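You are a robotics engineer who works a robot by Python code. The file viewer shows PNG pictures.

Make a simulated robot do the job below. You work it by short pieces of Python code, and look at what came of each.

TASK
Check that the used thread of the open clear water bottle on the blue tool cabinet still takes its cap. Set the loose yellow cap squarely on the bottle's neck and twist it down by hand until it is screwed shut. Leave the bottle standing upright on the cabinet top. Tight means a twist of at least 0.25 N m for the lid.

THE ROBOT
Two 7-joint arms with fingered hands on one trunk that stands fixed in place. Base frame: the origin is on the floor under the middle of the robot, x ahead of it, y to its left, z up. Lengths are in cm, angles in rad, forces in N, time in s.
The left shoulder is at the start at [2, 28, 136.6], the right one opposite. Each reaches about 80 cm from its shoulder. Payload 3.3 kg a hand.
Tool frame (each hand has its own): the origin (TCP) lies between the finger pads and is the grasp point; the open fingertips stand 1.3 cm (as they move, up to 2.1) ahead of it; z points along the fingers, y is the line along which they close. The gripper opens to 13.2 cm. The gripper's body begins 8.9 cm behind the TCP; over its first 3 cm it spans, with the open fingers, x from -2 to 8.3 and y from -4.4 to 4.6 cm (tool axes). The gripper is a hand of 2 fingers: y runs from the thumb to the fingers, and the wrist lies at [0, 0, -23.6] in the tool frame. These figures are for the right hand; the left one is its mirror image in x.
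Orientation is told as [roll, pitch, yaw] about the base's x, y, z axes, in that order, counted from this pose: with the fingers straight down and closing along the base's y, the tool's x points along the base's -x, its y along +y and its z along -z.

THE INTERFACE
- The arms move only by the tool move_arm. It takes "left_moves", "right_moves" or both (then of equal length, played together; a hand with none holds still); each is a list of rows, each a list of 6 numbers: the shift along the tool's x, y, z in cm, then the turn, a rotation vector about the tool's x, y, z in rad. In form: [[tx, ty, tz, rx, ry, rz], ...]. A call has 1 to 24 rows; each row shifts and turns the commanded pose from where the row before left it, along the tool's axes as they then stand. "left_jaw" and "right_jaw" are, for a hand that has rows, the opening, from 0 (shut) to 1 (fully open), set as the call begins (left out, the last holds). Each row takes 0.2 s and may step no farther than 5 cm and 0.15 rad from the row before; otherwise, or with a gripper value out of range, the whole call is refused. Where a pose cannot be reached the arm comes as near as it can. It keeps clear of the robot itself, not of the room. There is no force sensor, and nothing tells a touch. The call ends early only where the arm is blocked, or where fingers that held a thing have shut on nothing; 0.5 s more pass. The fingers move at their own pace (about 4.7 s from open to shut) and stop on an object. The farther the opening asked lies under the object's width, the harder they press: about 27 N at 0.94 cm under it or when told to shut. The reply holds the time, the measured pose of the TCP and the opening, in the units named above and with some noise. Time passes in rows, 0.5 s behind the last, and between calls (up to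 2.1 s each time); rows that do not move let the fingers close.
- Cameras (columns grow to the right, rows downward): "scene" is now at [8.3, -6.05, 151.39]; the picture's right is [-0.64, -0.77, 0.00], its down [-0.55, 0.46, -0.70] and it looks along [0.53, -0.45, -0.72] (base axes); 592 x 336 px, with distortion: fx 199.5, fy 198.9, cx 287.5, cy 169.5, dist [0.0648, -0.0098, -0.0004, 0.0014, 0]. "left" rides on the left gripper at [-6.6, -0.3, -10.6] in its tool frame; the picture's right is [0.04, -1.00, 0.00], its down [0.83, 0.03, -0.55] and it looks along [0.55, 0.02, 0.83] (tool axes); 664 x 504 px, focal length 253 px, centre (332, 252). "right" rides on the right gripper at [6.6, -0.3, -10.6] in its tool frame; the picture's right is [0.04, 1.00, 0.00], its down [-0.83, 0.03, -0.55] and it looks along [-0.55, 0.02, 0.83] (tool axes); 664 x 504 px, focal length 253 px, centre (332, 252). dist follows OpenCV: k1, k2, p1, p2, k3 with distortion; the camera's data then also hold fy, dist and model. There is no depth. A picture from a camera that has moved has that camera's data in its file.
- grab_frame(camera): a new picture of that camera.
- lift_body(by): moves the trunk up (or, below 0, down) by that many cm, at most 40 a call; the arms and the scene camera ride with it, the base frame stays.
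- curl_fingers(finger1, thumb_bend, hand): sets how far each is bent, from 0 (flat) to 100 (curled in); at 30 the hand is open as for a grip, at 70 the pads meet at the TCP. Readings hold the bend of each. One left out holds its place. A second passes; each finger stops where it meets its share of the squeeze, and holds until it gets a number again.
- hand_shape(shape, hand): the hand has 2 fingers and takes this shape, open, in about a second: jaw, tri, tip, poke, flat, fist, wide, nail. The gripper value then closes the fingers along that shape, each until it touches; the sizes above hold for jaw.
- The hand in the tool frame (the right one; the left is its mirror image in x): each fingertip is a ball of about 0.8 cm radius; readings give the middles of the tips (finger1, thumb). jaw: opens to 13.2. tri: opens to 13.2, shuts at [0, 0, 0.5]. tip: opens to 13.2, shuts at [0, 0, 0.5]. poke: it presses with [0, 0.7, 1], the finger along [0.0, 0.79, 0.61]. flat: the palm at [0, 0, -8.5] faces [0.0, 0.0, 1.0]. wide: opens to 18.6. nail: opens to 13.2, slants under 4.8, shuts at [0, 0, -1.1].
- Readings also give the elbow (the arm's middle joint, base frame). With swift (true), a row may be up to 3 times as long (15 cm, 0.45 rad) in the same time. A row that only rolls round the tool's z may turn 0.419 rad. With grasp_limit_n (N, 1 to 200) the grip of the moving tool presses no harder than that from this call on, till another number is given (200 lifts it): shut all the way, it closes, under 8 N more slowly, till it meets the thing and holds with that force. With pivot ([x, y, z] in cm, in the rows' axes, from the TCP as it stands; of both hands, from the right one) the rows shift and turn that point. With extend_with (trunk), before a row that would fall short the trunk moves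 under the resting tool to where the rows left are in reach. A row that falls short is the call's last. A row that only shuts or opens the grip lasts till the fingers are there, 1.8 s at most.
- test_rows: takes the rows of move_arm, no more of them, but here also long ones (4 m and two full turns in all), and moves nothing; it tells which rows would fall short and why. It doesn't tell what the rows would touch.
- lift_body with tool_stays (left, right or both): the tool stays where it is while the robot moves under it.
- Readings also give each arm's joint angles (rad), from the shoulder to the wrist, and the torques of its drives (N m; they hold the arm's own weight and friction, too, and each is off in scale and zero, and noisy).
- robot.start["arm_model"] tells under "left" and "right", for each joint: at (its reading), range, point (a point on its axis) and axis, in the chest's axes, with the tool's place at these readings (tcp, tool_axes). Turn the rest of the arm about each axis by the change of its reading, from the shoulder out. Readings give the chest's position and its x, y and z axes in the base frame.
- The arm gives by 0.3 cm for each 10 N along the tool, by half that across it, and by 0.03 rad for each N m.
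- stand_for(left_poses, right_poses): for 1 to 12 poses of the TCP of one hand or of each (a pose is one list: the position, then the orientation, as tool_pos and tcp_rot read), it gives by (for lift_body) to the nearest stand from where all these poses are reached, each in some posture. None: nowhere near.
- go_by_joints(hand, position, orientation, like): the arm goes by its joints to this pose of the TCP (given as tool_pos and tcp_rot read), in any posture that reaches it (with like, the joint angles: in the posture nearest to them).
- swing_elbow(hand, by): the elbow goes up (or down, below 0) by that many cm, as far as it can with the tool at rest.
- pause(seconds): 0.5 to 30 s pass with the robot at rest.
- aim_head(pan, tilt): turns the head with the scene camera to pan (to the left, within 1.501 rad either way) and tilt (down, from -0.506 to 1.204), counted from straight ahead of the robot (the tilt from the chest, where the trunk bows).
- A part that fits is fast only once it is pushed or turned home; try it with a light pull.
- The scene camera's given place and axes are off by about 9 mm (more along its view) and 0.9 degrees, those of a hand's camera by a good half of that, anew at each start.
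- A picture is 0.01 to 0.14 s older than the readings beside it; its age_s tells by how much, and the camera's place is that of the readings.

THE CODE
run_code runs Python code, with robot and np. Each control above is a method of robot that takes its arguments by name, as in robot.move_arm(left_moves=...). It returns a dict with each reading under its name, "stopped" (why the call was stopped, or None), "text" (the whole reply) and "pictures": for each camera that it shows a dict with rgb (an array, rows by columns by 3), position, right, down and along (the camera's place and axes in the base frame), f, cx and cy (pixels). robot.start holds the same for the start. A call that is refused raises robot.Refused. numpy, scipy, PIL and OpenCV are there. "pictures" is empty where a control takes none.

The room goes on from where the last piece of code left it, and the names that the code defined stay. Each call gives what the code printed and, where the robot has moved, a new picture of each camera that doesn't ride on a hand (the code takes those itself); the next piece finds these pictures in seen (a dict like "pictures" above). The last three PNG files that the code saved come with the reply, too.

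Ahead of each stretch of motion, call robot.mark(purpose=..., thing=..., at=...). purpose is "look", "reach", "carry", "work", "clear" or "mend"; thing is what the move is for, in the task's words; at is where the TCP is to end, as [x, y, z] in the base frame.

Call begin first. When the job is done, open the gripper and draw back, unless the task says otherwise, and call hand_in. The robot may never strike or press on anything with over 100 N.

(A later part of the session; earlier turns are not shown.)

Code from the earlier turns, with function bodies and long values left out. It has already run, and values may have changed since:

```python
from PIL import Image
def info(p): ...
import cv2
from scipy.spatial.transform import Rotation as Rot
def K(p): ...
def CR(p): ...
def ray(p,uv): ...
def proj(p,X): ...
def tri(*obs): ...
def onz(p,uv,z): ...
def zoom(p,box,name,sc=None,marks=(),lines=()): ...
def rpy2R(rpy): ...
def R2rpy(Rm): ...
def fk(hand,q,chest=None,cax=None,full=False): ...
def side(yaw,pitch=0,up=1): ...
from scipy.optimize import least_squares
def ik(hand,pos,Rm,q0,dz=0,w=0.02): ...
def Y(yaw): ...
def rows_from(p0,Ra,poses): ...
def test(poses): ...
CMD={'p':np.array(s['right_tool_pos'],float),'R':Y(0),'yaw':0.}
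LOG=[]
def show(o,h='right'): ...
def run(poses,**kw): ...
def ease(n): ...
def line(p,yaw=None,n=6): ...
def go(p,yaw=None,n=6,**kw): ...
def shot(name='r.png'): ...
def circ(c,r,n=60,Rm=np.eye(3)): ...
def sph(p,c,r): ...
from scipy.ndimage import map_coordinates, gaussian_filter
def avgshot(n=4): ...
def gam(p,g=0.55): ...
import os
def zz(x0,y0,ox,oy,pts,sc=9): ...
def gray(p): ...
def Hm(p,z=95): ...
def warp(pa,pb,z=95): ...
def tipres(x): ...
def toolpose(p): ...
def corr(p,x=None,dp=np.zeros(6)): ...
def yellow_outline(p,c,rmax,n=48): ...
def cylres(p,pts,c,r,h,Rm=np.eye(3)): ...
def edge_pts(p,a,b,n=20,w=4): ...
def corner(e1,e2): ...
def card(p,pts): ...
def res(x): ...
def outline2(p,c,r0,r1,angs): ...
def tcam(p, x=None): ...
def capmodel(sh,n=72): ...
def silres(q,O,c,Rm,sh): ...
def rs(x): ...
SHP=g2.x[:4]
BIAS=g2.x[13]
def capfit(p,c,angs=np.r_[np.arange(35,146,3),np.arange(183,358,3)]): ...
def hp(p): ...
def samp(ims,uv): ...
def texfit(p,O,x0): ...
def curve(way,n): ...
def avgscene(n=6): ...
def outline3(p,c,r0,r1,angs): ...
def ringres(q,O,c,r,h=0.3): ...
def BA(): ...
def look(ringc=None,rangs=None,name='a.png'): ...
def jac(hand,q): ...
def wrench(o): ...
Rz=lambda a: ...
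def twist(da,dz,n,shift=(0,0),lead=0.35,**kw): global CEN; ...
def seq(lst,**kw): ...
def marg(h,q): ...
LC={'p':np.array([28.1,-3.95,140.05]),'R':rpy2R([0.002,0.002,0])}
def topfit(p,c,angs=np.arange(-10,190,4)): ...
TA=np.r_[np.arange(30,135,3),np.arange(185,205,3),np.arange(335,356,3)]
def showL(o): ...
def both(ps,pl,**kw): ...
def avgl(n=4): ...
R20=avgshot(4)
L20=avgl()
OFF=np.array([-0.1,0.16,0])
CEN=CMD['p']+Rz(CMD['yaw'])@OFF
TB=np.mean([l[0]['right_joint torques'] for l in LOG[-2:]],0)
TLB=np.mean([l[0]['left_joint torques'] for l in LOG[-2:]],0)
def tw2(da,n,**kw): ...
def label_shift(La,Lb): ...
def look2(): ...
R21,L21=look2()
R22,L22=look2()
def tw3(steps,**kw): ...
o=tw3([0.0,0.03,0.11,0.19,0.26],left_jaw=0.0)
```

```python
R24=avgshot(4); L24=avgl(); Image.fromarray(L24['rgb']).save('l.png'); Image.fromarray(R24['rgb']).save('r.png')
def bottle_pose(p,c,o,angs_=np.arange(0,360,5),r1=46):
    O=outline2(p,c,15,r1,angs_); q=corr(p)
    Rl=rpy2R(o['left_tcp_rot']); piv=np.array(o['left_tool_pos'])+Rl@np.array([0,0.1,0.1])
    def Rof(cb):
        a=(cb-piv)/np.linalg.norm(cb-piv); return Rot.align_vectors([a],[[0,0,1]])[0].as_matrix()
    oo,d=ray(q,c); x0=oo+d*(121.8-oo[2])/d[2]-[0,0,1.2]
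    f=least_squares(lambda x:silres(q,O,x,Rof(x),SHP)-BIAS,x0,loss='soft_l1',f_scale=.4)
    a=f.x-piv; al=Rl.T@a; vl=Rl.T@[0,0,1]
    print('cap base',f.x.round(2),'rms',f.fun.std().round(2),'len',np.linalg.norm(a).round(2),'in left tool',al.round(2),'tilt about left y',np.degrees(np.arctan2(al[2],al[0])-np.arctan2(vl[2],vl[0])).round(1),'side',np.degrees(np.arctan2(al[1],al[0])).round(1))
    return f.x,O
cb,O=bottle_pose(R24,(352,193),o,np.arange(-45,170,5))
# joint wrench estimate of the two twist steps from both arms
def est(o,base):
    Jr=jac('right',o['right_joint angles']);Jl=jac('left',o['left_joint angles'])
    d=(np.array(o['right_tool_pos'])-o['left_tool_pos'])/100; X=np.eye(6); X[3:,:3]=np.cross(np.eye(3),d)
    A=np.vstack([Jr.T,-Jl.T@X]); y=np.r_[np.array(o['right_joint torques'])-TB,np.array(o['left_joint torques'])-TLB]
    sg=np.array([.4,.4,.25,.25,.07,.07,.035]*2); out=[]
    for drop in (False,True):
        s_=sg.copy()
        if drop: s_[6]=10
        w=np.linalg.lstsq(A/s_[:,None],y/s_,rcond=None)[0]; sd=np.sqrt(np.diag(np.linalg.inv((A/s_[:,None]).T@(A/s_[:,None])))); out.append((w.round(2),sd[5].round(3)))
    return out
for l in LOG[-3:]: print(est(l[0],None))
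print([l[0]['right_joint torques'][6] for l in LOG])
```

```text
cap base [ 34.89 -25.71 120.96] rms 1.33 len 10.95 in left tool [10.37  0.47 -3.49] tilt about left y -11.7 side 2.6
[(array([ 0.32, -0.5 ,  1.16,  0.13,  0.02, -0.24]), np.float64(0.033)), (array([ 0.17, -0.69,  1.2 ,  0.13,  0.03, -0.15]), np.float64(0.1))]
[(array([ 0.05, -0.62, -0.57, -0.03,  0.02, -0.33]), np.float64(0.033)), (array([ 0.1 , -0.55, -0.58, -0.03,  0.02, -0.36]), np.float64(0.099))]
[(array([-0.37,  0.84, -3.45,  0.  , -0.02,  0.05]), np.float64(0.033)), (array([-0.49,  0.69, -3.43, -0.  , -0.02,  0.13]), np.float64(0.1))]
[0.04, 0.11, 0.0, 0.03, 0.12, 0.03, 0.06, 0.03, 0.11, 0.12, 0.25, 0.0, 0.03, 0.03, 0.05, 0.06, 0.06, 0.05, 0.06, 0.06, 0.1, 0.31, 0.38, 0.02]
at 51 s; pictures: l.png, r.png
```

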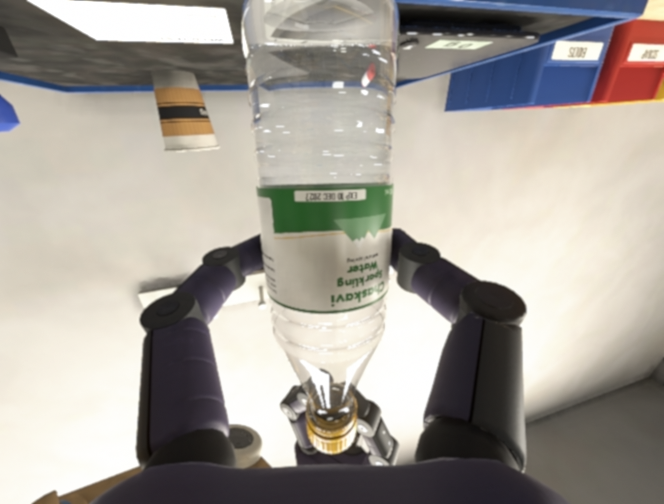

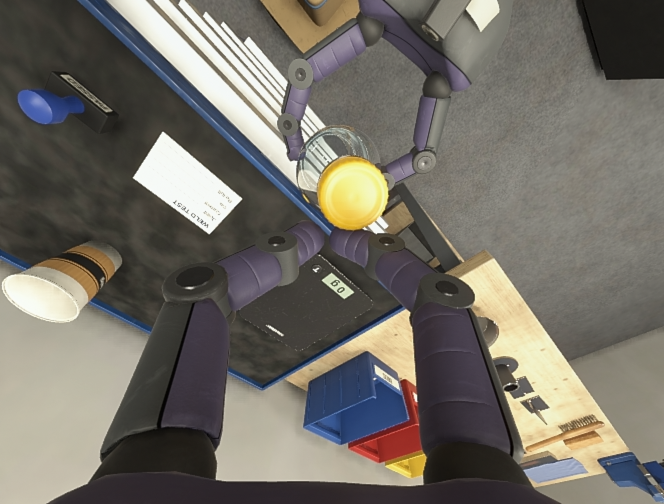

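```python
CMD['p']=np.array([35.82,-28.04,121.93]);CMD['R']=rpy2R([0.001,-0.004,-0.791]);CMD['yaw']=-0.791
robot.mark(purpose='mend',thing='yellow cap',at=[35.9,-28,124.4])
ps,yw=curve([(36.05,-28.4,123.6,-0.55),(36.0,-28.2,124.4,-0.2),(35.9,-27.9,124.4,0.42)],11)
rr=np.array(rows_from(CMD['p'],CMD['R'],ps)); print(np.linalg.norm(rr[:,:3],axis=1).max(),np.linalg.norm(rr[:,3:],axis=1).max())
t=robot.test_rows(right_moves=rr.tolist()); print(t['text'])
if 'every row is in reach' in t['text']:
    o=both(ps,None,right_jaw=0.36); CMD['yaw']=yw
    R25=avgshot(4);L25=avgl(); Image.fromarray(L25['rgb']).save('l.png'); zoom(R25,(230,90,450,290),'a.png',5)
```

```text
0.7085159917137966 0.14284522915101436
every row is in reach
right fingertips at the last pose, as now bent (base frame): [[35.6, -27.2, 124.2], [36.3, -28.8, 124.2]]
t 54.1 stopped None
   tool_pos [35.87, -27.92, 124.46]
   tcp_rot [-0.001, 0.001, 0.42]
   width 4.82
   fingertips [[0.07, 3.3, 0.5], [-0.02, -3.1, 0.52]]
   joint angles [-0.702, 2.555, 1.054, 1.885, -1.379, 0.665, 0.756]
   joint torques [9.24, 1.83, 3.36, -3.27, 0.09, 0.05, 0.05]
   elbow [19.65, -42.03, 155.28]
   chest [0.43, -0.25, 136.5]  cmd [ 35.9 -27.9 124.4] [0.   0.   0.42]
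  L tool_pos [36.0, -27.61, 110.23]
  L tcp_rot [-0.001, 1.45, 1.839]
  L width 5.32
  L fingertips [[-0.03, 3.58, 0.4], [0.03, -3.44, 0.41]]
  L joint angles [1.133, -0.202, -2.04, 1.237, 0.422, -0.197, -0.278]
  L joint torques [11.91, -4.32, 6.32, 2.0, 2.2, 0.38, -0.03]
  L elbow [26.81, 19.84, 123.49]
  L cmd [ 35.86 -27.74 110.24] [-0.     1.451  1.842]
at 54 s; pictures: scene, l.png, a.png
```

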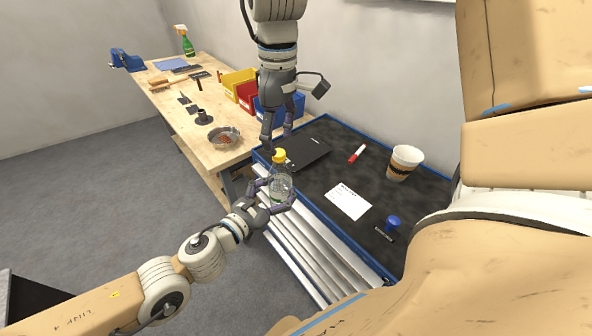

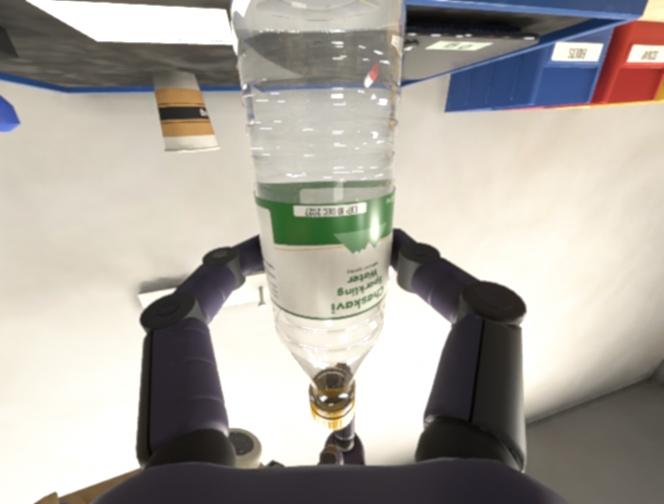

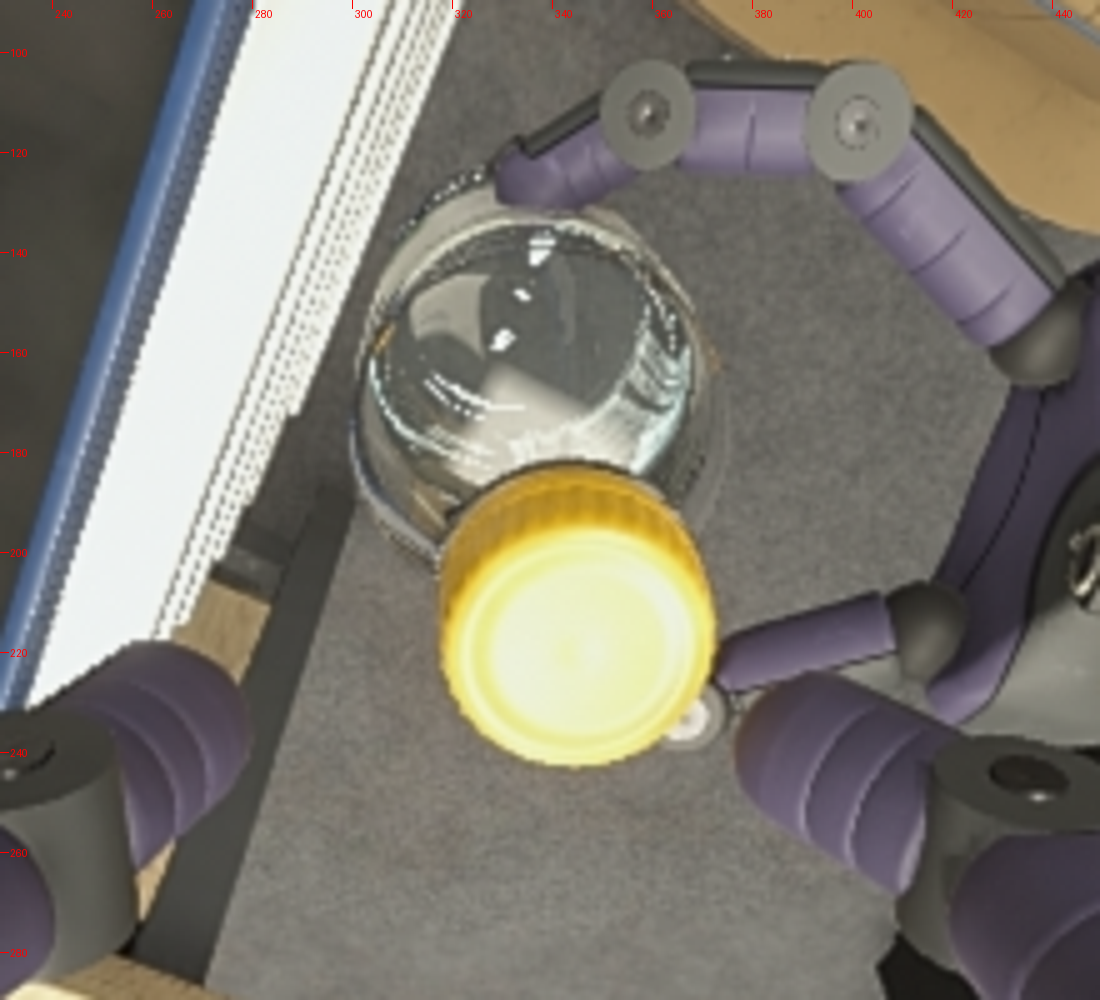

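```python
cb,O=bottle_pose(R25,(345,216),o,np.arange(-20,200,4),36)
x,O=topfit(R25,(345,216),np.arange(-20,200,4)); print(toolpose(R25)[0],R2rpy(toolpose(R25)[1]))
ims=[]
for p in (L20,L25):
    zoom(p,(220,0,440,450),'t.png',2); ims.append(np.array(Image.open('t.png')))
Image.fromarray(np.hstack(ims)).save('a.png'); os.remove('t.png')
Image.fromarray(np.dstack([gray(L20),gray(L25),gray(L25)])[:450,200:460]).resize((650,1125),Image.BICUBIC).save('b.png')
```

```text
cap base [ 35.32 -27.1  120.69] rms 0.27 len 10.51 in left tool [10.3   0.42 -2.03] tilt about left y -4.2 side 2.3
top fit [-0.11  0.94 -3.66] 0.31
[ 35.72804286 -27.89095024 124.41218709] [0.00166234 0.00126284 0.41885758]
at 54 s; pictures: a.png, b.png
```

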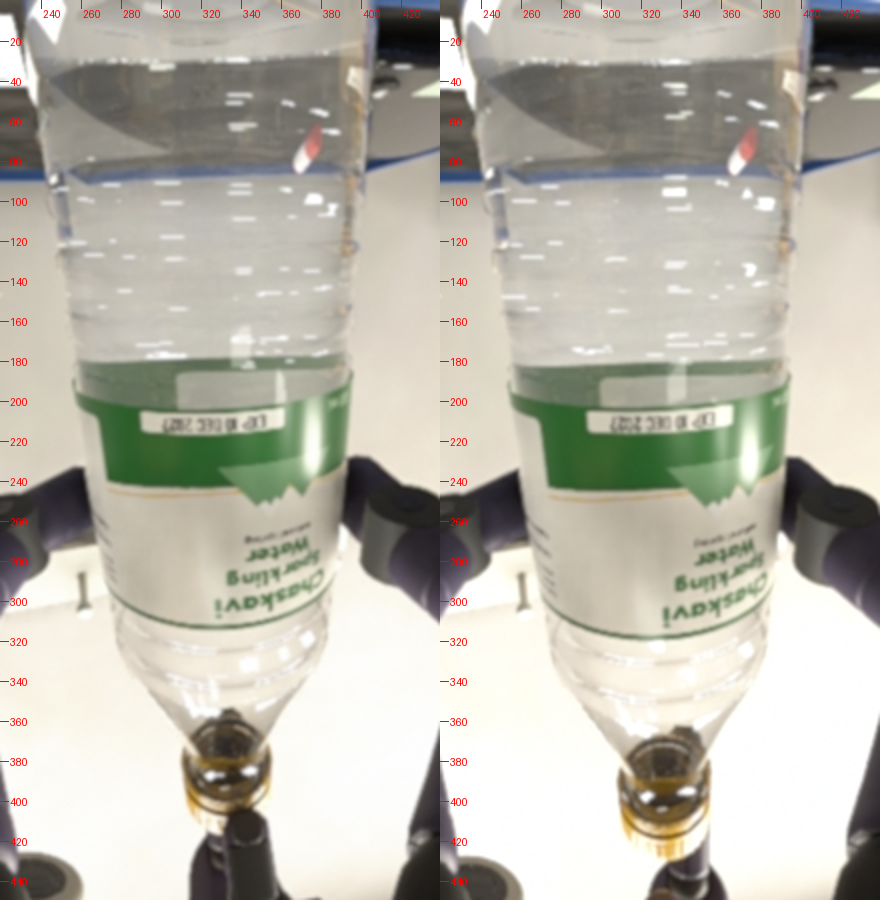

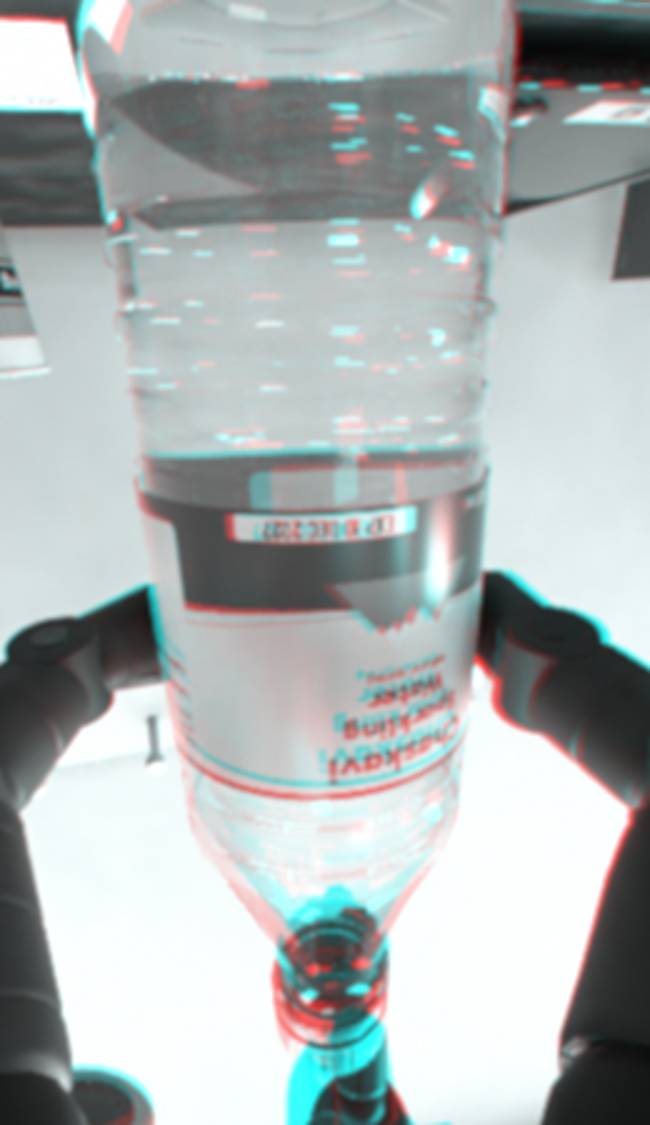

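```python
robot.mark(purpose='mend',thing='yellow cap',at=[35.6,-27.8,122.1])
d=Rz(CMD['yaw'])@np.array([-0.28,0.25,0]); p0_=CMD['p'].copy()
ps=[(p0_+d*a+[0,0,-2.28*b_],Y(CMD['yaw'])) for a,b_ in ((0.35,0.05),(0.8,0.2),(1,0.5),(1,0.82),(1,1))]
pl=[(LC['p'].copy(),side(-1.3,0.12+0.055*a,-1)) for a in (0.35,0.8,1,1,1)]
t=robot.test_rows(right_moves=rows_from(CMD['p'],CMD['R'],ps),left_moves=rows_from(LC['p'],LC['R'],pl)); print(t['text'])
if 'every row is in reach' in t['text']:
    o=both(ps,pl)
    R26=avgshot(5);L26=avgl(6); zoom(L26,(285,355,385,465),'b.png',9); 
    x,O=topfit(R26,(330,243),np.arange(-20,200,4)); zoom(R26,(250,110,410,290),'a.png',5,marks=O)
    zoom(L20,(285,355,385,465),'c.png',9)
```

```text
every row is in reach
left fingertips at the last pose, as now bent (base frame): [[32.5, -28.9, 110.2], [39.2, -27.0, 110.3]]
right fingertips at the last pose, as now bent (base frame): [[34.3, -24.9, 121.9], [36.9, -30.7, 121.9]]
t 55.6 stopped None
   tool_pos [35.55, -27.81, 122.31]
   tcp_rot [0.0, 0.001, 0.415]
   width 4.82
   fingertips [[0.07, 3.3, 0.5], [-0.02, -3.1, 0.52]]
   joint angles [-0.702, 2.552, 0.983, 1.953, -1.269, 0.623, 0.829]
   joint torques [10.02, 1.6, 3.73, -2.78, -0.02, 0.13, 0.07]
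   elbow [19.84, -42.25, 155.2]
   chest [0.43, -0.25, 136.5]  cmd [ 35.54 -27.79 122.12] [0.   0.   0.42]
  L tool_pos [35.96, -27.56, 110.25]
  L tcp_rot [-0.009, 1.397, 1.831]
  L width 5.32
  L fingertips [[-0.03, 3.58, 0.4], [0.03, -3.44, 0.41]]
  L joint angles [1.175, -0.197, -2.023, 1.283, 0.347, -0.241, -0.246]
  L joint torques [12.07, -3.53, 6.54, 1.65, 2.22, 0.38, -0.01]
  L elbow [27.22, 19.78, 124.64]
  L cmd [ 35.86 -27.74 110.24] [-0.     1.396  1.842]
top fit [ 0.14  0.29 -1.51] 0.24
at 56 s; pictures: scene, b.png, a.png, c.png
```

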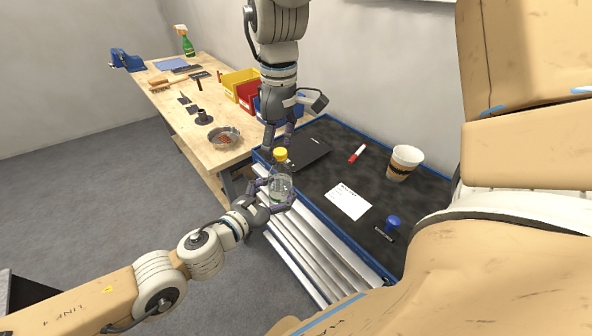

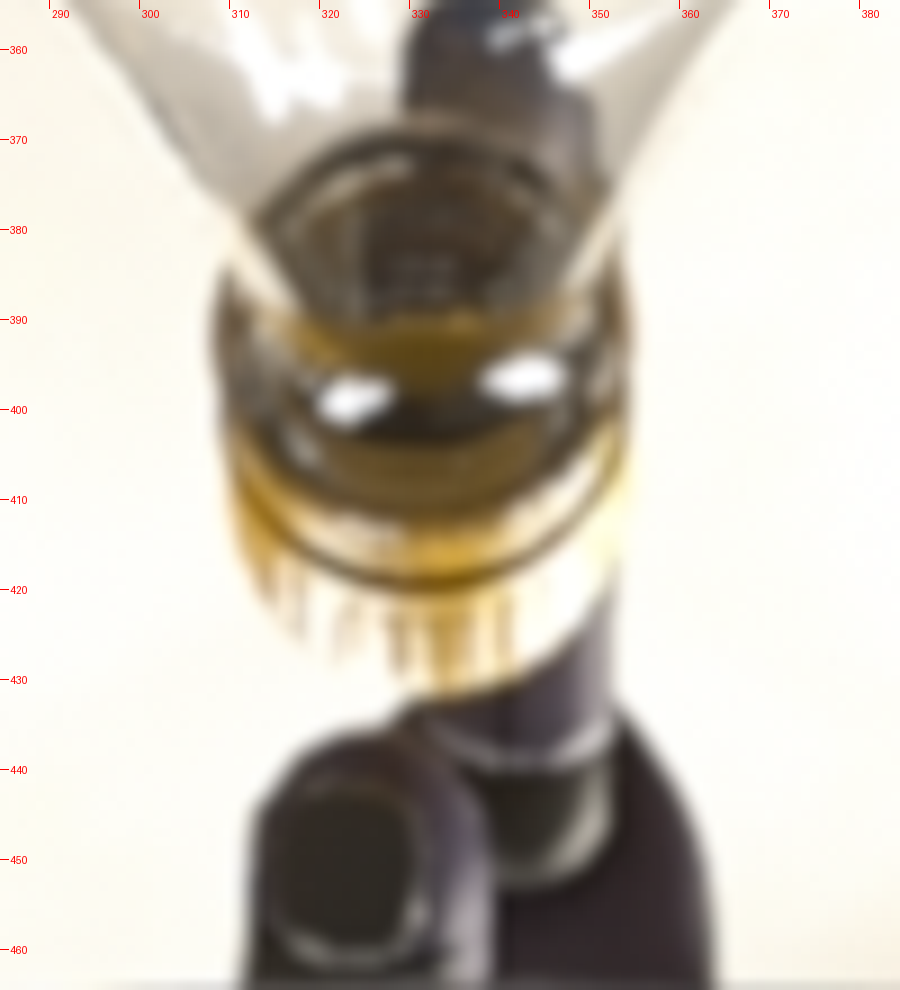

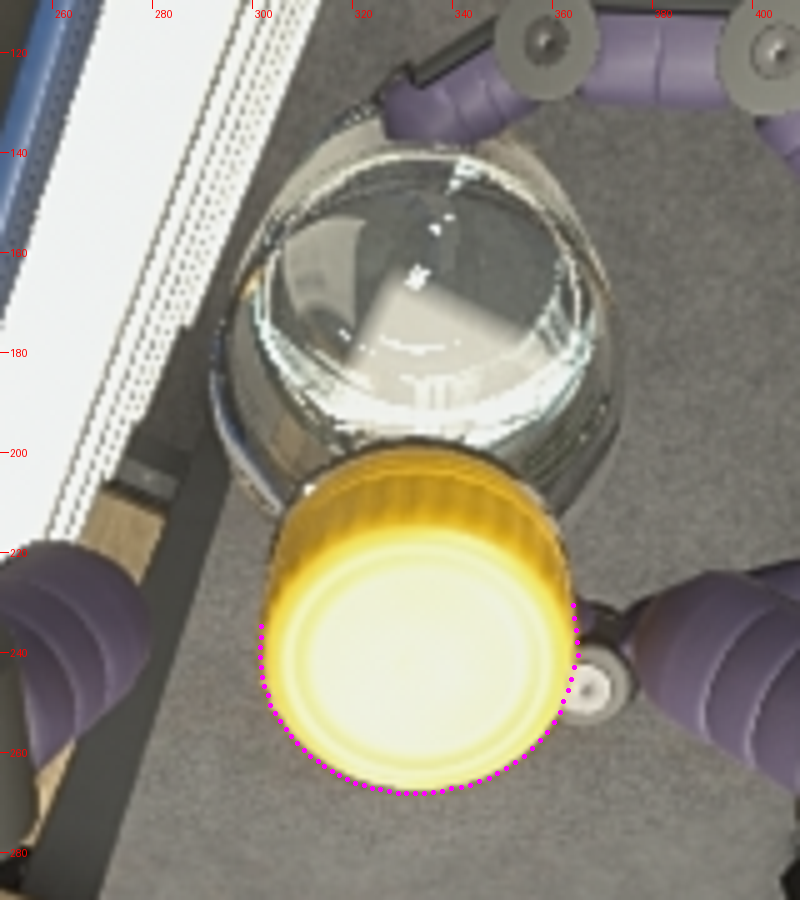

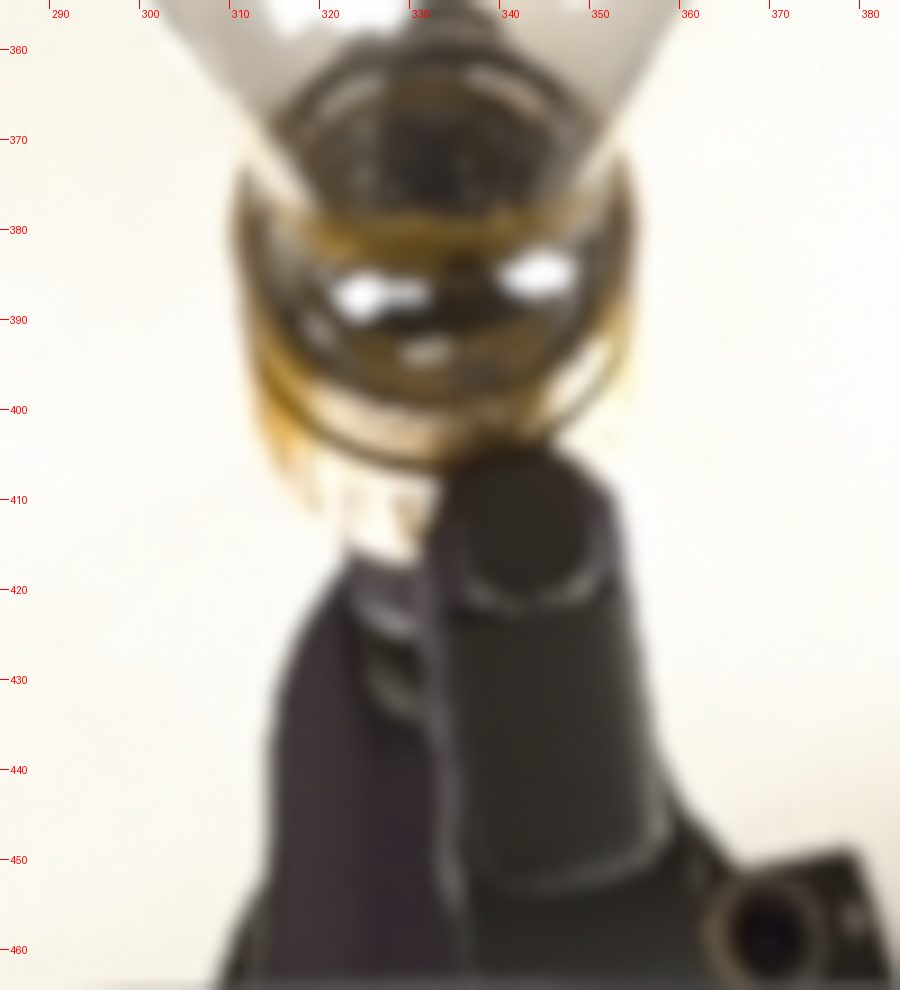

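```python
robot.mark(purpose='mend',thing='yellow cap',at=[35.4,-27.7,122.1])
p=CMD['p']+Rz(CMD['yaw'])@np.array([-0.07,0.08,-0.08])
o=both([(p,Y(CMD['yaw']))]*6,None,right_jaw=0.0)
R27=avgshot(5);L27=avgl(6); zoom(L27,(285,355,385,465),'b.png',9); 
x,O=topfit(R27,(330,243),TA); zoom(R27,(250,110,410,290),'a.png',5,marks=O)
```

```text
t 57.6 stopped None
   tool_pos [35.47, -27.87, 122.33]
   tcp_rot [0.002, -0.001, 0.413]
   width 2.58
   fingertips [[0.0, 2.09, 0.41], [0.01, -1.96, 0.33]]
   joint angles [-0.7, 2.546, 0.984, 1.963, -1.267, 0.621, 0.838]
   joint torques [10.43, 1.69, 3.85, -2.97, -0.17, 0.19, 0.01]
   elbow [19.69, -42.38, 154.89]
   chest [0.43, -0.25, 136.5]  cmd [ 35.45 -27.74 122.04] [0.   0.   0.42]
  L tool_pos [35.84, -27.6, 110.41]
  L tcp_rot [-0.012, 1.397, 1.829]
  L width 5.33
  L fingertips [[-0.03, 3.58, 0.4], [0.03, -3.44, 0.41]]
  L joint angles [1.175, -0.197, -2.023, 1.285, 0.349, -0.244, -0.246]
  L joint torques [11.68, -3.49, 5.4, 1.44, 1.37, 0.06, 0.0]
  L elbow [27.22, 19.78, 124.64]
  L cmd [ 35.86 -27.74 110.24] [-0.     1.396  1.842]
top fit [ 0.27  0.15 -1.42] 0.33
at 58 s; pictures: scene, b.png, a.png
```

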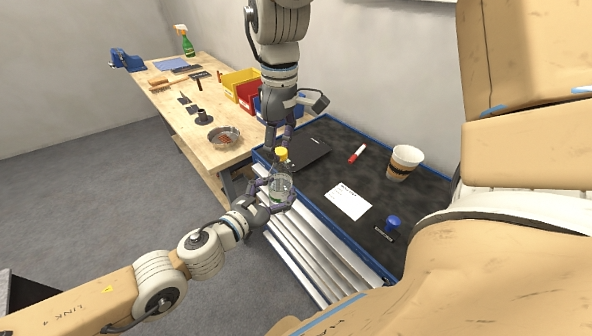

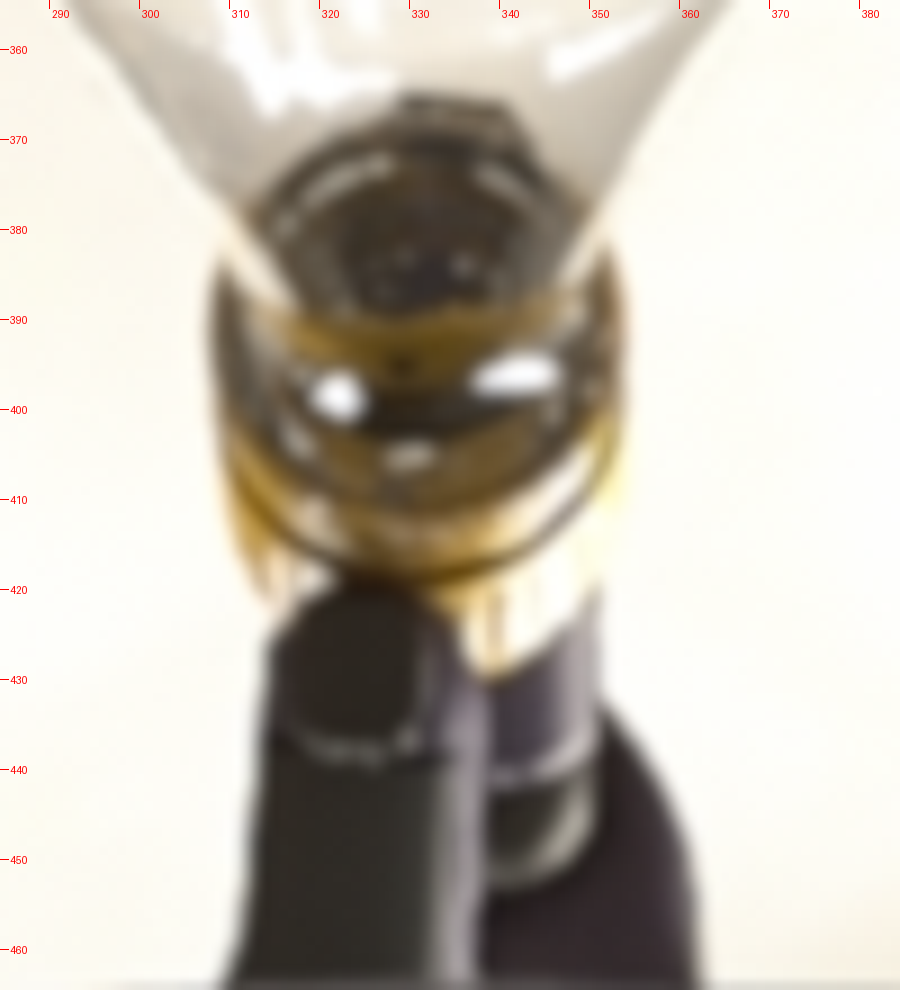

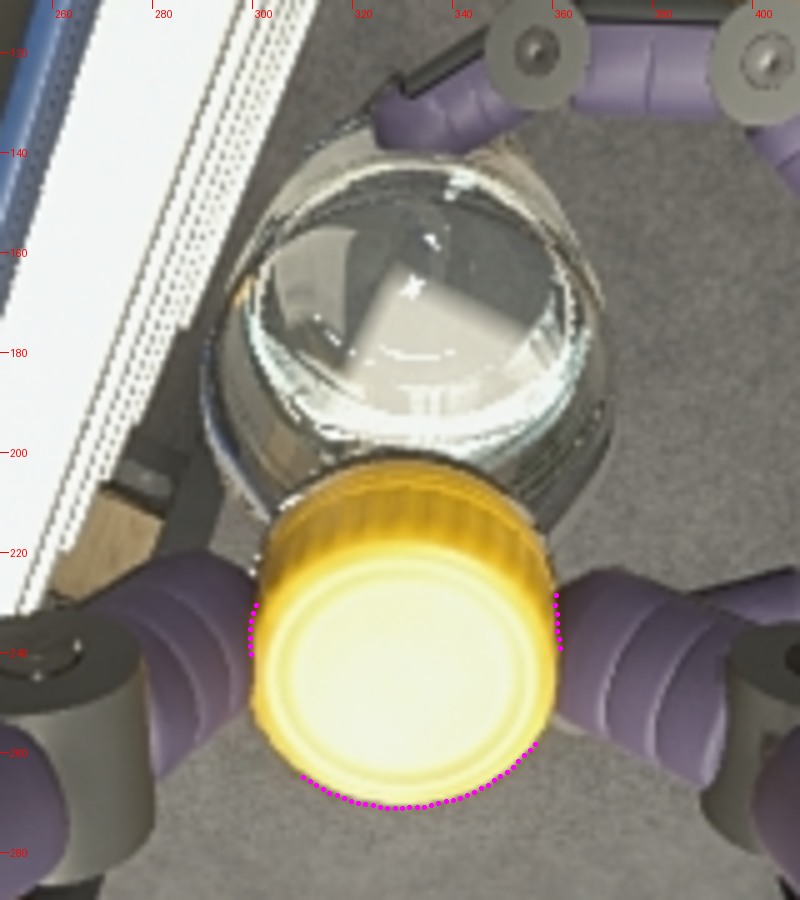

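```python
OFF=np.array([0.05,0.14,0]); CEN=CMD['p']+Rz(CMD['yaw'])@OFF
TB=np.array(o['right_joint torques']); TB[6]=0.052; TLB=np.array(o['left_joint torques'])
robot.mark(purpose='work',thing='yellow cap',at=[35.4,-27.7,122.1])
o=tw3([0.06,0.12,0.18])
print(est(o,None))
def look3():
    r_=avgshot(5);l_=avgl(6); zoom(l_,(240,170,420,465),'b.png',4)
    x,O=topfit(r_,(330,243),TA); zoom(r_,(250,110,410,290),'a.png',5,marks=O)
    a=gray(L27)[200:222,300:360]; m=cv2.matchTemplate(gray(l_)[180:240,280:380],a,cv2.TM_CCOEFF_NORMED); loc=cv2.minMaxLoc(m)[3]; print('label shift',loc[0]-20,loc[1]-20)
    return r_,l_
R28,L28=look3()
```

```text
t 58.5 stopped None
   tool_pos [35.46, -27.84, 122.34]
   tcp_rot [0.004, 0.001, 0.251]
   width 2.61
   fingertips [[0.0, 2.09, 0.41], [0.01, -1.96, 0.33]]
   joint angles [-0.703, 2.541, 0.993, 1.965, -1.272, 0.618, 1.002]
   joint torques [11.15, 1.68, 3.95, -3.35, -0.31, 0.01, 0.38]
   elbow [19.62, -42.5, 154.71]
   chest [0.44, -0.25, 136.5]  cmd [ 35.42 -27.74 122.03] [0.   0.   0.24]
  L tool_pos [35.83, -27.59, 110.41]
  L tcp_rot [-0.01, 1.4, 1.823]
  L width 5.31
  L fingertips [[-0.03, 3.58, 0.4], [0.03, -3.44, 0.41]]
  L joint angles [1.178, -0.197, -2.023, 1.281, 0.346, -0.23, -0.243]
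  L joint torques [11.33, -2.19, 5.07, 0.79, 1.1, -0.1, 0.12]
  L elbow [27.34, 19.97, 124.53]
  L cmd [ 35.86 -27.74 110.24] [-0.     1.396  1.842]
   twist by drive 0.32  by give 0.43
[(array([ 0.33, -0.37,  1.39,  0.08, -0.09, -0.3 ]), np.float64(0.033)), (array([ 0.01, -0.77,  1.45,  0.07, -0.09, -0.11]), np.float64(0.099))]
top fit [ 0.3   0.17 -1.45] 0.28
label shift 2 0
at 59 s; pictures: scene, b.png, a.png
```

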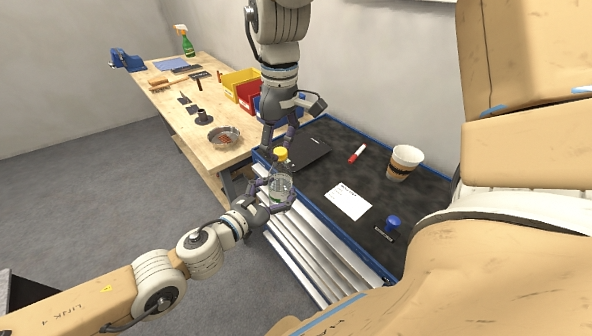

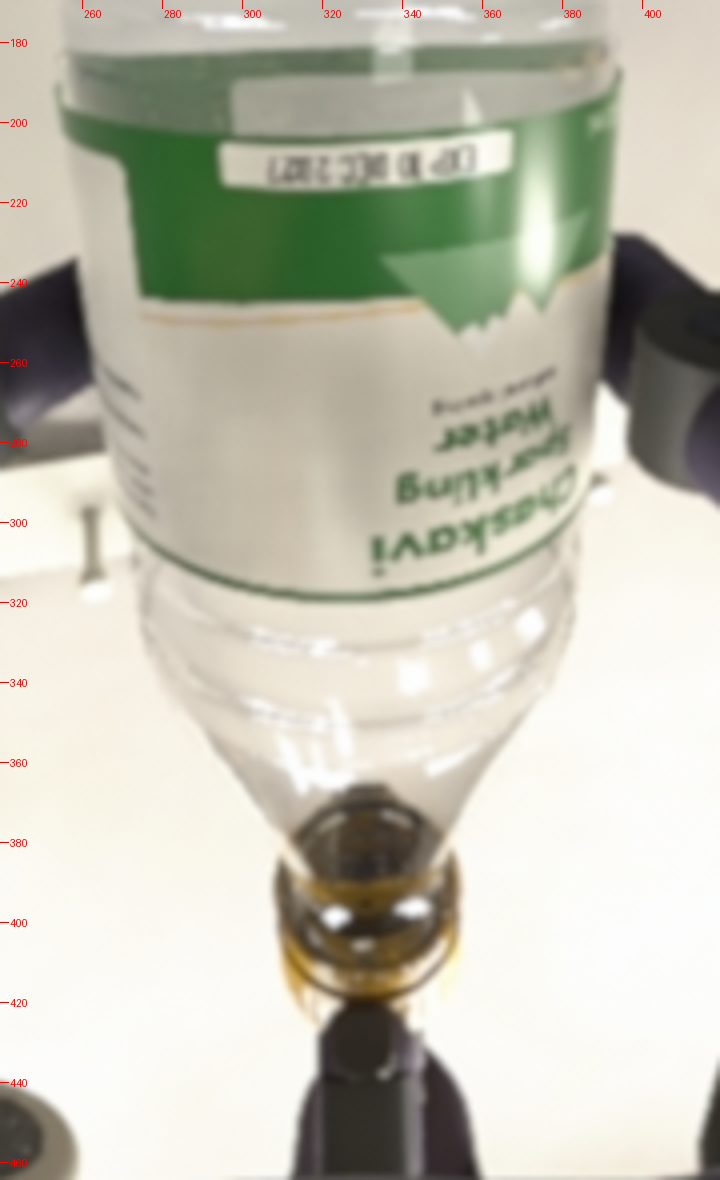

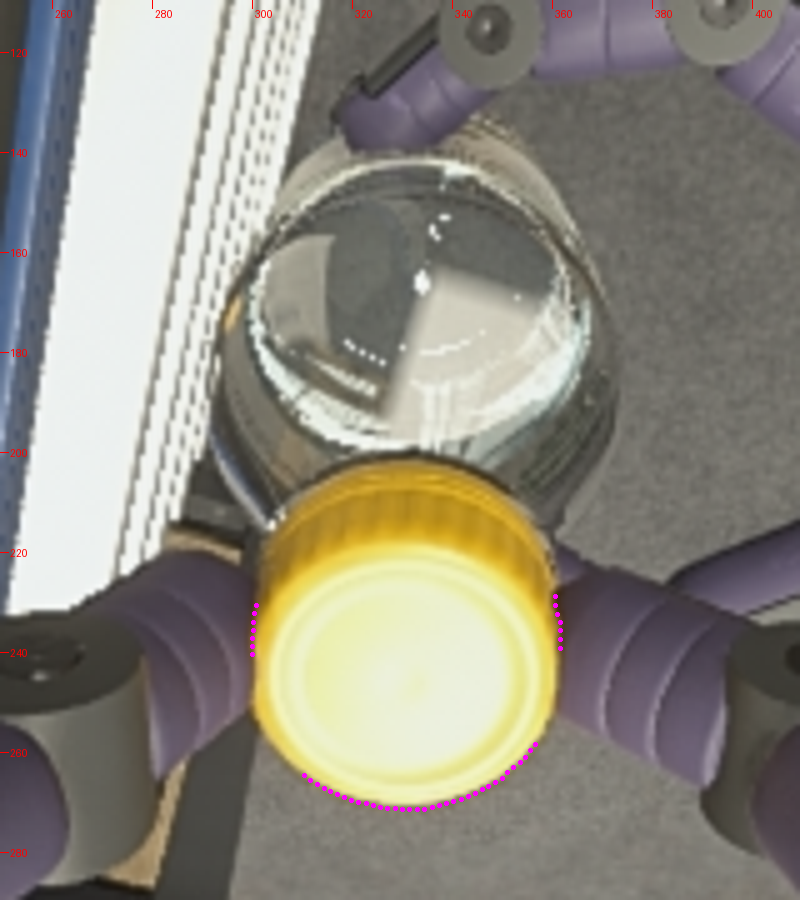

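```python
def ribs(p,c):
    import io,contextlib
    with contextlib.redirect_stdout(io.StringIO()): x,O=topfit(p,c,TA)
    q=tcam(p); A=np.radians(np.arange(115,245,0.5)); zs=np.arange(-0.5,1.25,0.05)
    X=np.array([[x+[1.55*np.cos(a),1.55*np.sin(a),z] for a in A] for z in zs]).reshape(-1,3); uv=proj(q,X)
    im=map_coordinates(p['rgb'][...,1].astype(float),[uv[:,1],uv[:,0]],order=3).reshape(len(zs),len(A))
    return im-gaussian_filter(im,(0,14))
ims=[ribs(p,c) for p,c in ((R20,(330,240)),(R21,(330,240)),(R22,(330,240)),(R27,(330,243)),(R28,(330,243)))]
Image.fromarray(np.clip(128+np.vstack(ims)*12,0,255).astype(np.uint8)).resize((1040,875),Image.BICUBIC).save('a.png')
for im in ims:
    v=im[16:29].mean(0)*np.hanning(260); a=np.arange(115,245,0.5); ns=np.arange(20,50); Z=[(v*np.exp(-1j*np.radians(a-180)*n)).sum() for n in ns]; k=np.argmax(np.abs(Z)); print(ns[k],round(np.degrees(np.angle(Z[k]))/ns[k],1))
```

```text
32 2.7
31 -2.6
31 1.4
31 0.3
31 3.9
at 59 s; pictures: a.png
```

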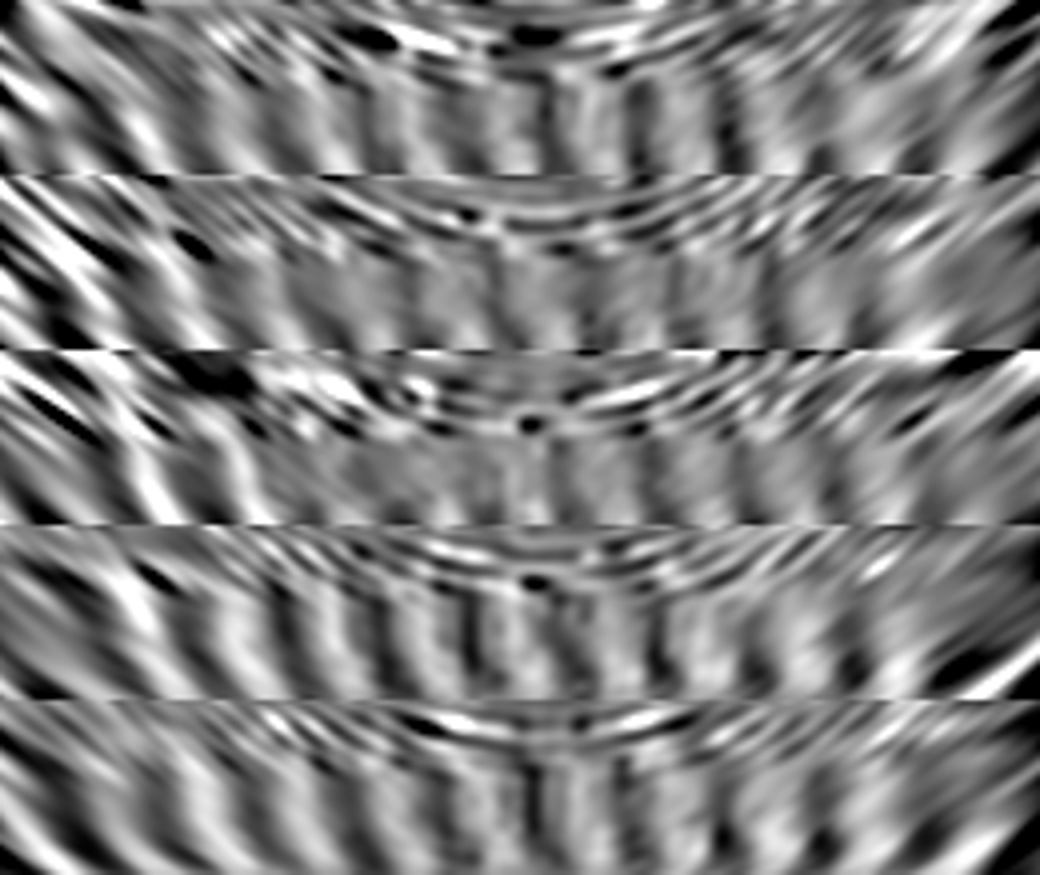

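```python
robot.mark(purpose='work',thing='yellow cap',at=[35.4,-27.7,122.1])
o=tw3([0.07,0.14])
print(est(o,None))
R29,L29=look3()
ims=[ribs(p,(330,243)) for p in (R27,R28,R29)]
Image.fromarray(np.clip(128+np.vstack(ims)*12,0,255).astype(np.uint8)).resize((1040,525),Image.BICUBIC).save('c.png')
```

```text
t 59.5 stopped None
   tool_pos [35.42, -27.87, 122.29]
   tcp_rot [0.004, 0.004, 0.112]
   width 2.59
   fingertips [[0.0, 2.09, 0.41], [0.01, -1.96, 0.33]]
   joint angles [-0.709, 2.543, 0.998, 1.962, -1.279, 0.62, 1.138]
   joint torques [10.59, 1.64, 4.11, -3.83, -0.17, -0.19, 0.34]
   elbow [19.64, -42.5, 155.03]
   chest [0.43, -0.26, 136.5]  cmd [ 35.4  -27.74 122.02] [0.  0.  0.1]
  L tool_pos [35.89, -27.57, 110.37]
  L tcp_rot [0.006, 1.395, 1.838]
  L width 5.3
  L fingertips [[-0.02, 3.36, 0.41], [0.03, -3.44, 0.41]]
  L joint angles [1.178, -0.195, -2.023, 1.278, 0.344, -0.227, -0.239]
  L joint torques [10.56, -3.79, 5.54, 1.8, 1.45, 0.17, -0.11]
  L elbow [27.76, 19.88, 124.55]
  L cmd [ 35.86 -27.74 110.24] [-0.     1.396  1.842]
   twist by drive 0.28  by give 0.47
[(array([ 1.77, -0.43,  0.31,  0.19,  0.01, -0.29]), np.float64(0.033)), (array([ 1.82, -0.37,  0.3 ,  0.19,  0.01, -0.32]), np.float64(0.099))]
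top fit [ 0.71  0.18 -1.63] 0.25
label shift 2 1
at 60 s; pictures: scene, b.png, a.png, c.png
```

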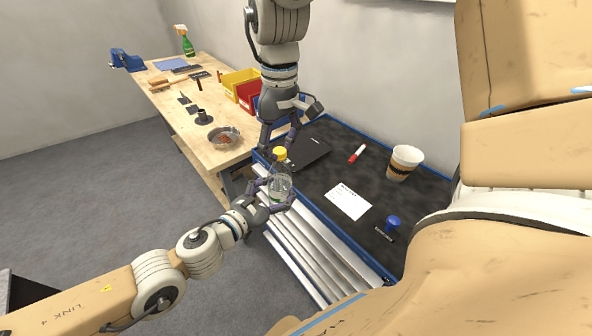

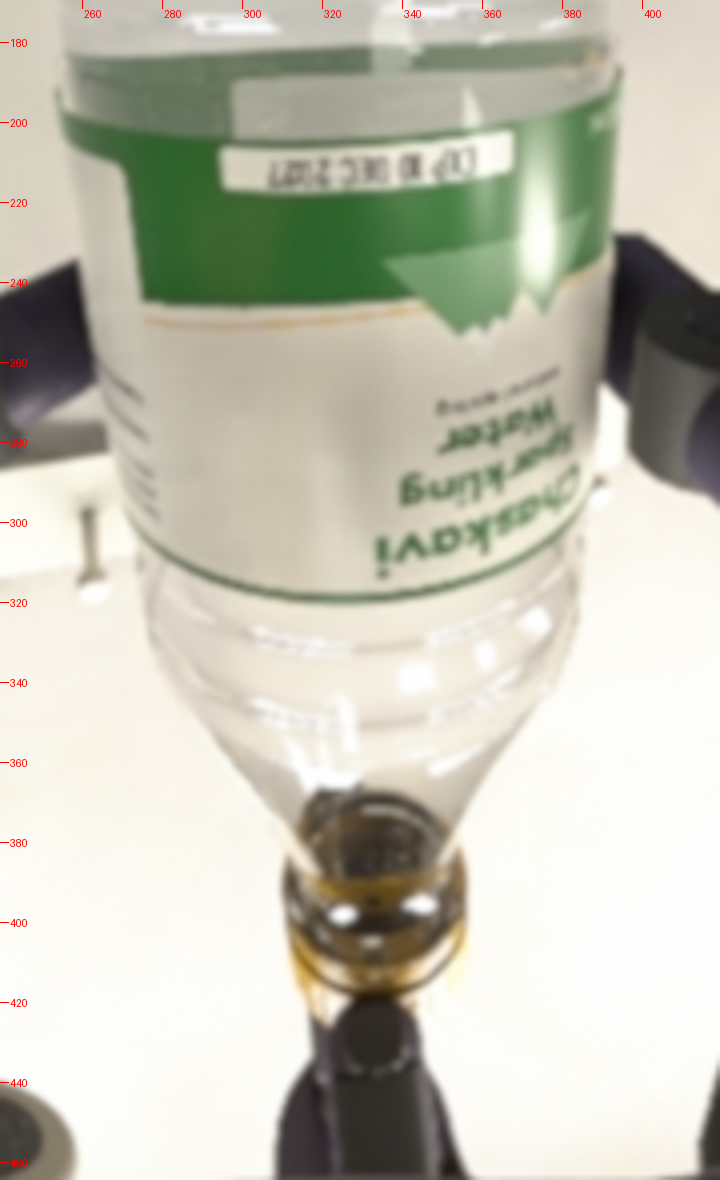

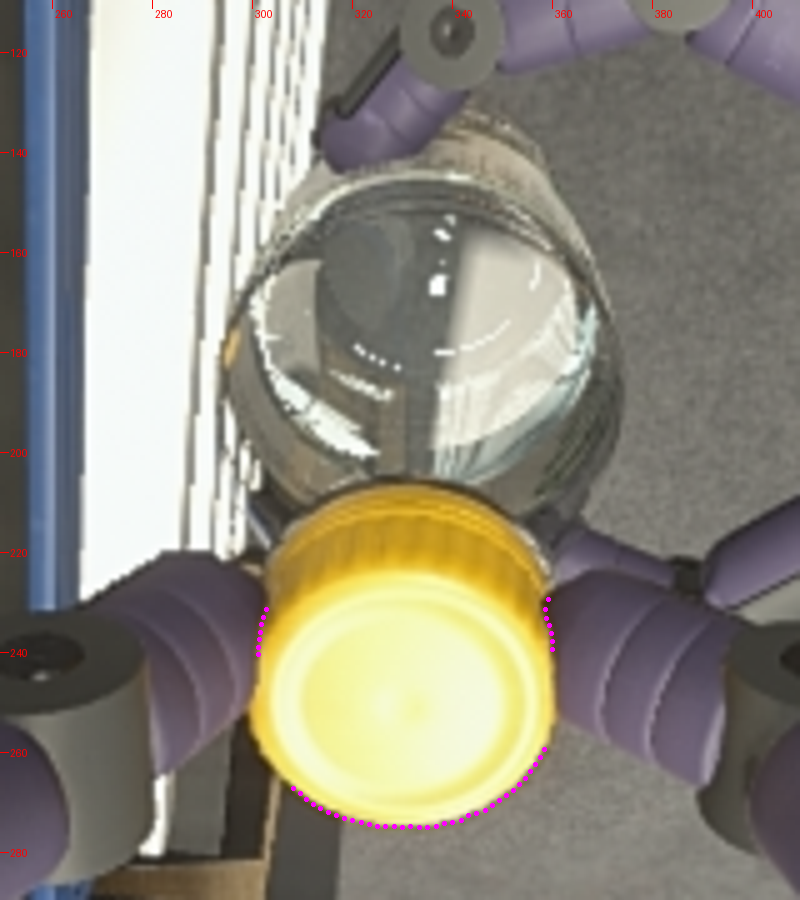

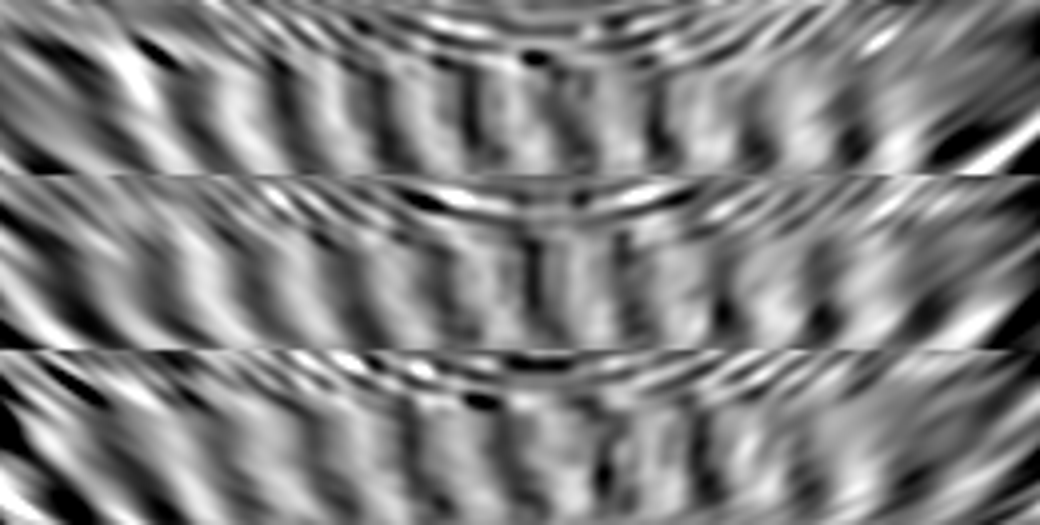

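```python
robot.mark(purpose='work',thing='yellow cap',at=[35.4,-27.7,122.1])
OFF=np.array([0.25,0.15,0]); CEN=CMD['p']+Rz(CMD['yaw'])@OFF
o=tw3([-0.07,-0.13])
R30,L30=look3()
import io,contextlib
x,O=topfit(R30,(330,243),TA); print('lowest cap edge v',O[:,1].max())
if o['stopped'] is None and o['right_width']>2.3 and O[:,1].max()<276.5:
    robot.mark(purpose='clear',thing='water bottle',at=[34,-21,111.5])
    o=both(None,[(LC['p'],LC['R'])]*4,left_jaw=0.72)
    R31=avgshot(5);L31=avgl(4); Image.fromarray(L31['rgb']).save('b.png')
    x,O=topfit(R31,(330,243),TA); zoom(R31,(250,100,410,290),'a.png',5,marks=O); print('lowest cap edge v',O[:,1].max())
```

```text
t 60.4 stopped None
   tool_pos [35.38, -27.82, 122.17]
   tcp_rot [0.005, 0.005, 0.229]
   width 2.58
   fingertips [[0.0, 2.09, 0.41], [0.01, -1.96, 0.33]]
   joint angles [-0.7, 2.545, 0.981, 1.963, -1.265, 0.621, 1.021]
   joint torques [10.51, 1.94, 4.27, -3.7, 0.08, -0.16, 0.07]
   elbow [19.95, -42.48, 154.87]
   chest [0.43, -0.25, 136.5]  cmd [ 35.42 -27.77 122.03] [0.   0.   0.23]
  L tool_pos [35.9, -27.58, 110.08]
  L tcp_rot [0.012, 1.397, 1.853]
  L width 5.3
  L fingertips [[-0.02, 3.36, 0.41], [0.03, -3.44, 0.41]]
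  L joint angles [1.173, -0.197, -2.023, 1.279, 0.347, -0.239, -0.243]
  L joint torques [10.63, -4.36, 5.4, 2.12, 1.38, 0.42, -0.18]
  L elbow [27.47, 19.89, 124.56]
  L cmd [ 35.86 -27.74 110.24] [-0.     1.396  1.842]
   twist by drive 0.01  by give 0.03
top fit [ 0.76  0.17 -1.69] 0.32
label shift 0 1
top fit [ 0.76  0.17 -1.69] 0.32
lowest cap edge v 275.2974087374612
t 62.3 stopped None
   tool_pos [35.39, -27.81, 122.17]
   tcp_rot [0.003, 0.004, 0.229]
   width 2.52
   fingertips [[0.0, 2.09, 0.41], [-0.05, -1.97, 0.52]]
   joint angles [-0.7, 2.545, 0.983, 1.963, -1.265, 0.621, 1.023]
   joint torques [10.36, 2.04, 4.06, -3.49, 0.03, 0.12, 0.07]
   elbow [19.69, -42.62, 154.91]
   chest [0.43, -0.25, 136.5]  cmd [ 35.42 -27.77 122.03] [0.   0.   0.23]
  L tool_pos [35.86, -27.58, 110.09]
  L tcp_rot [-0.01, 1.396, 1.83]
  L width 9.6
  L fingertips [[-0.07, 5.52, 0.49], [-0.01, -5.56, 0.44]]
  L joint angles [1.175, -0.197, -2.023, 1.281, 0.347, -0.241, -0.246]
  L joint torques [11.22, -3.16, 5.56, 1.31, 1.38, 0.24, 0.0]
  L elbow [27.47, 19.89, 124.56]
  L cmd [ 35.86 -27.74 110.24] [-0.     1.396  1.842]
top fit [ 0.67  0.15 -1.72] 0.25
lowest cap edge v 273.8000000000002
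at 63 s; pictures: scene, b.png, a.png
```

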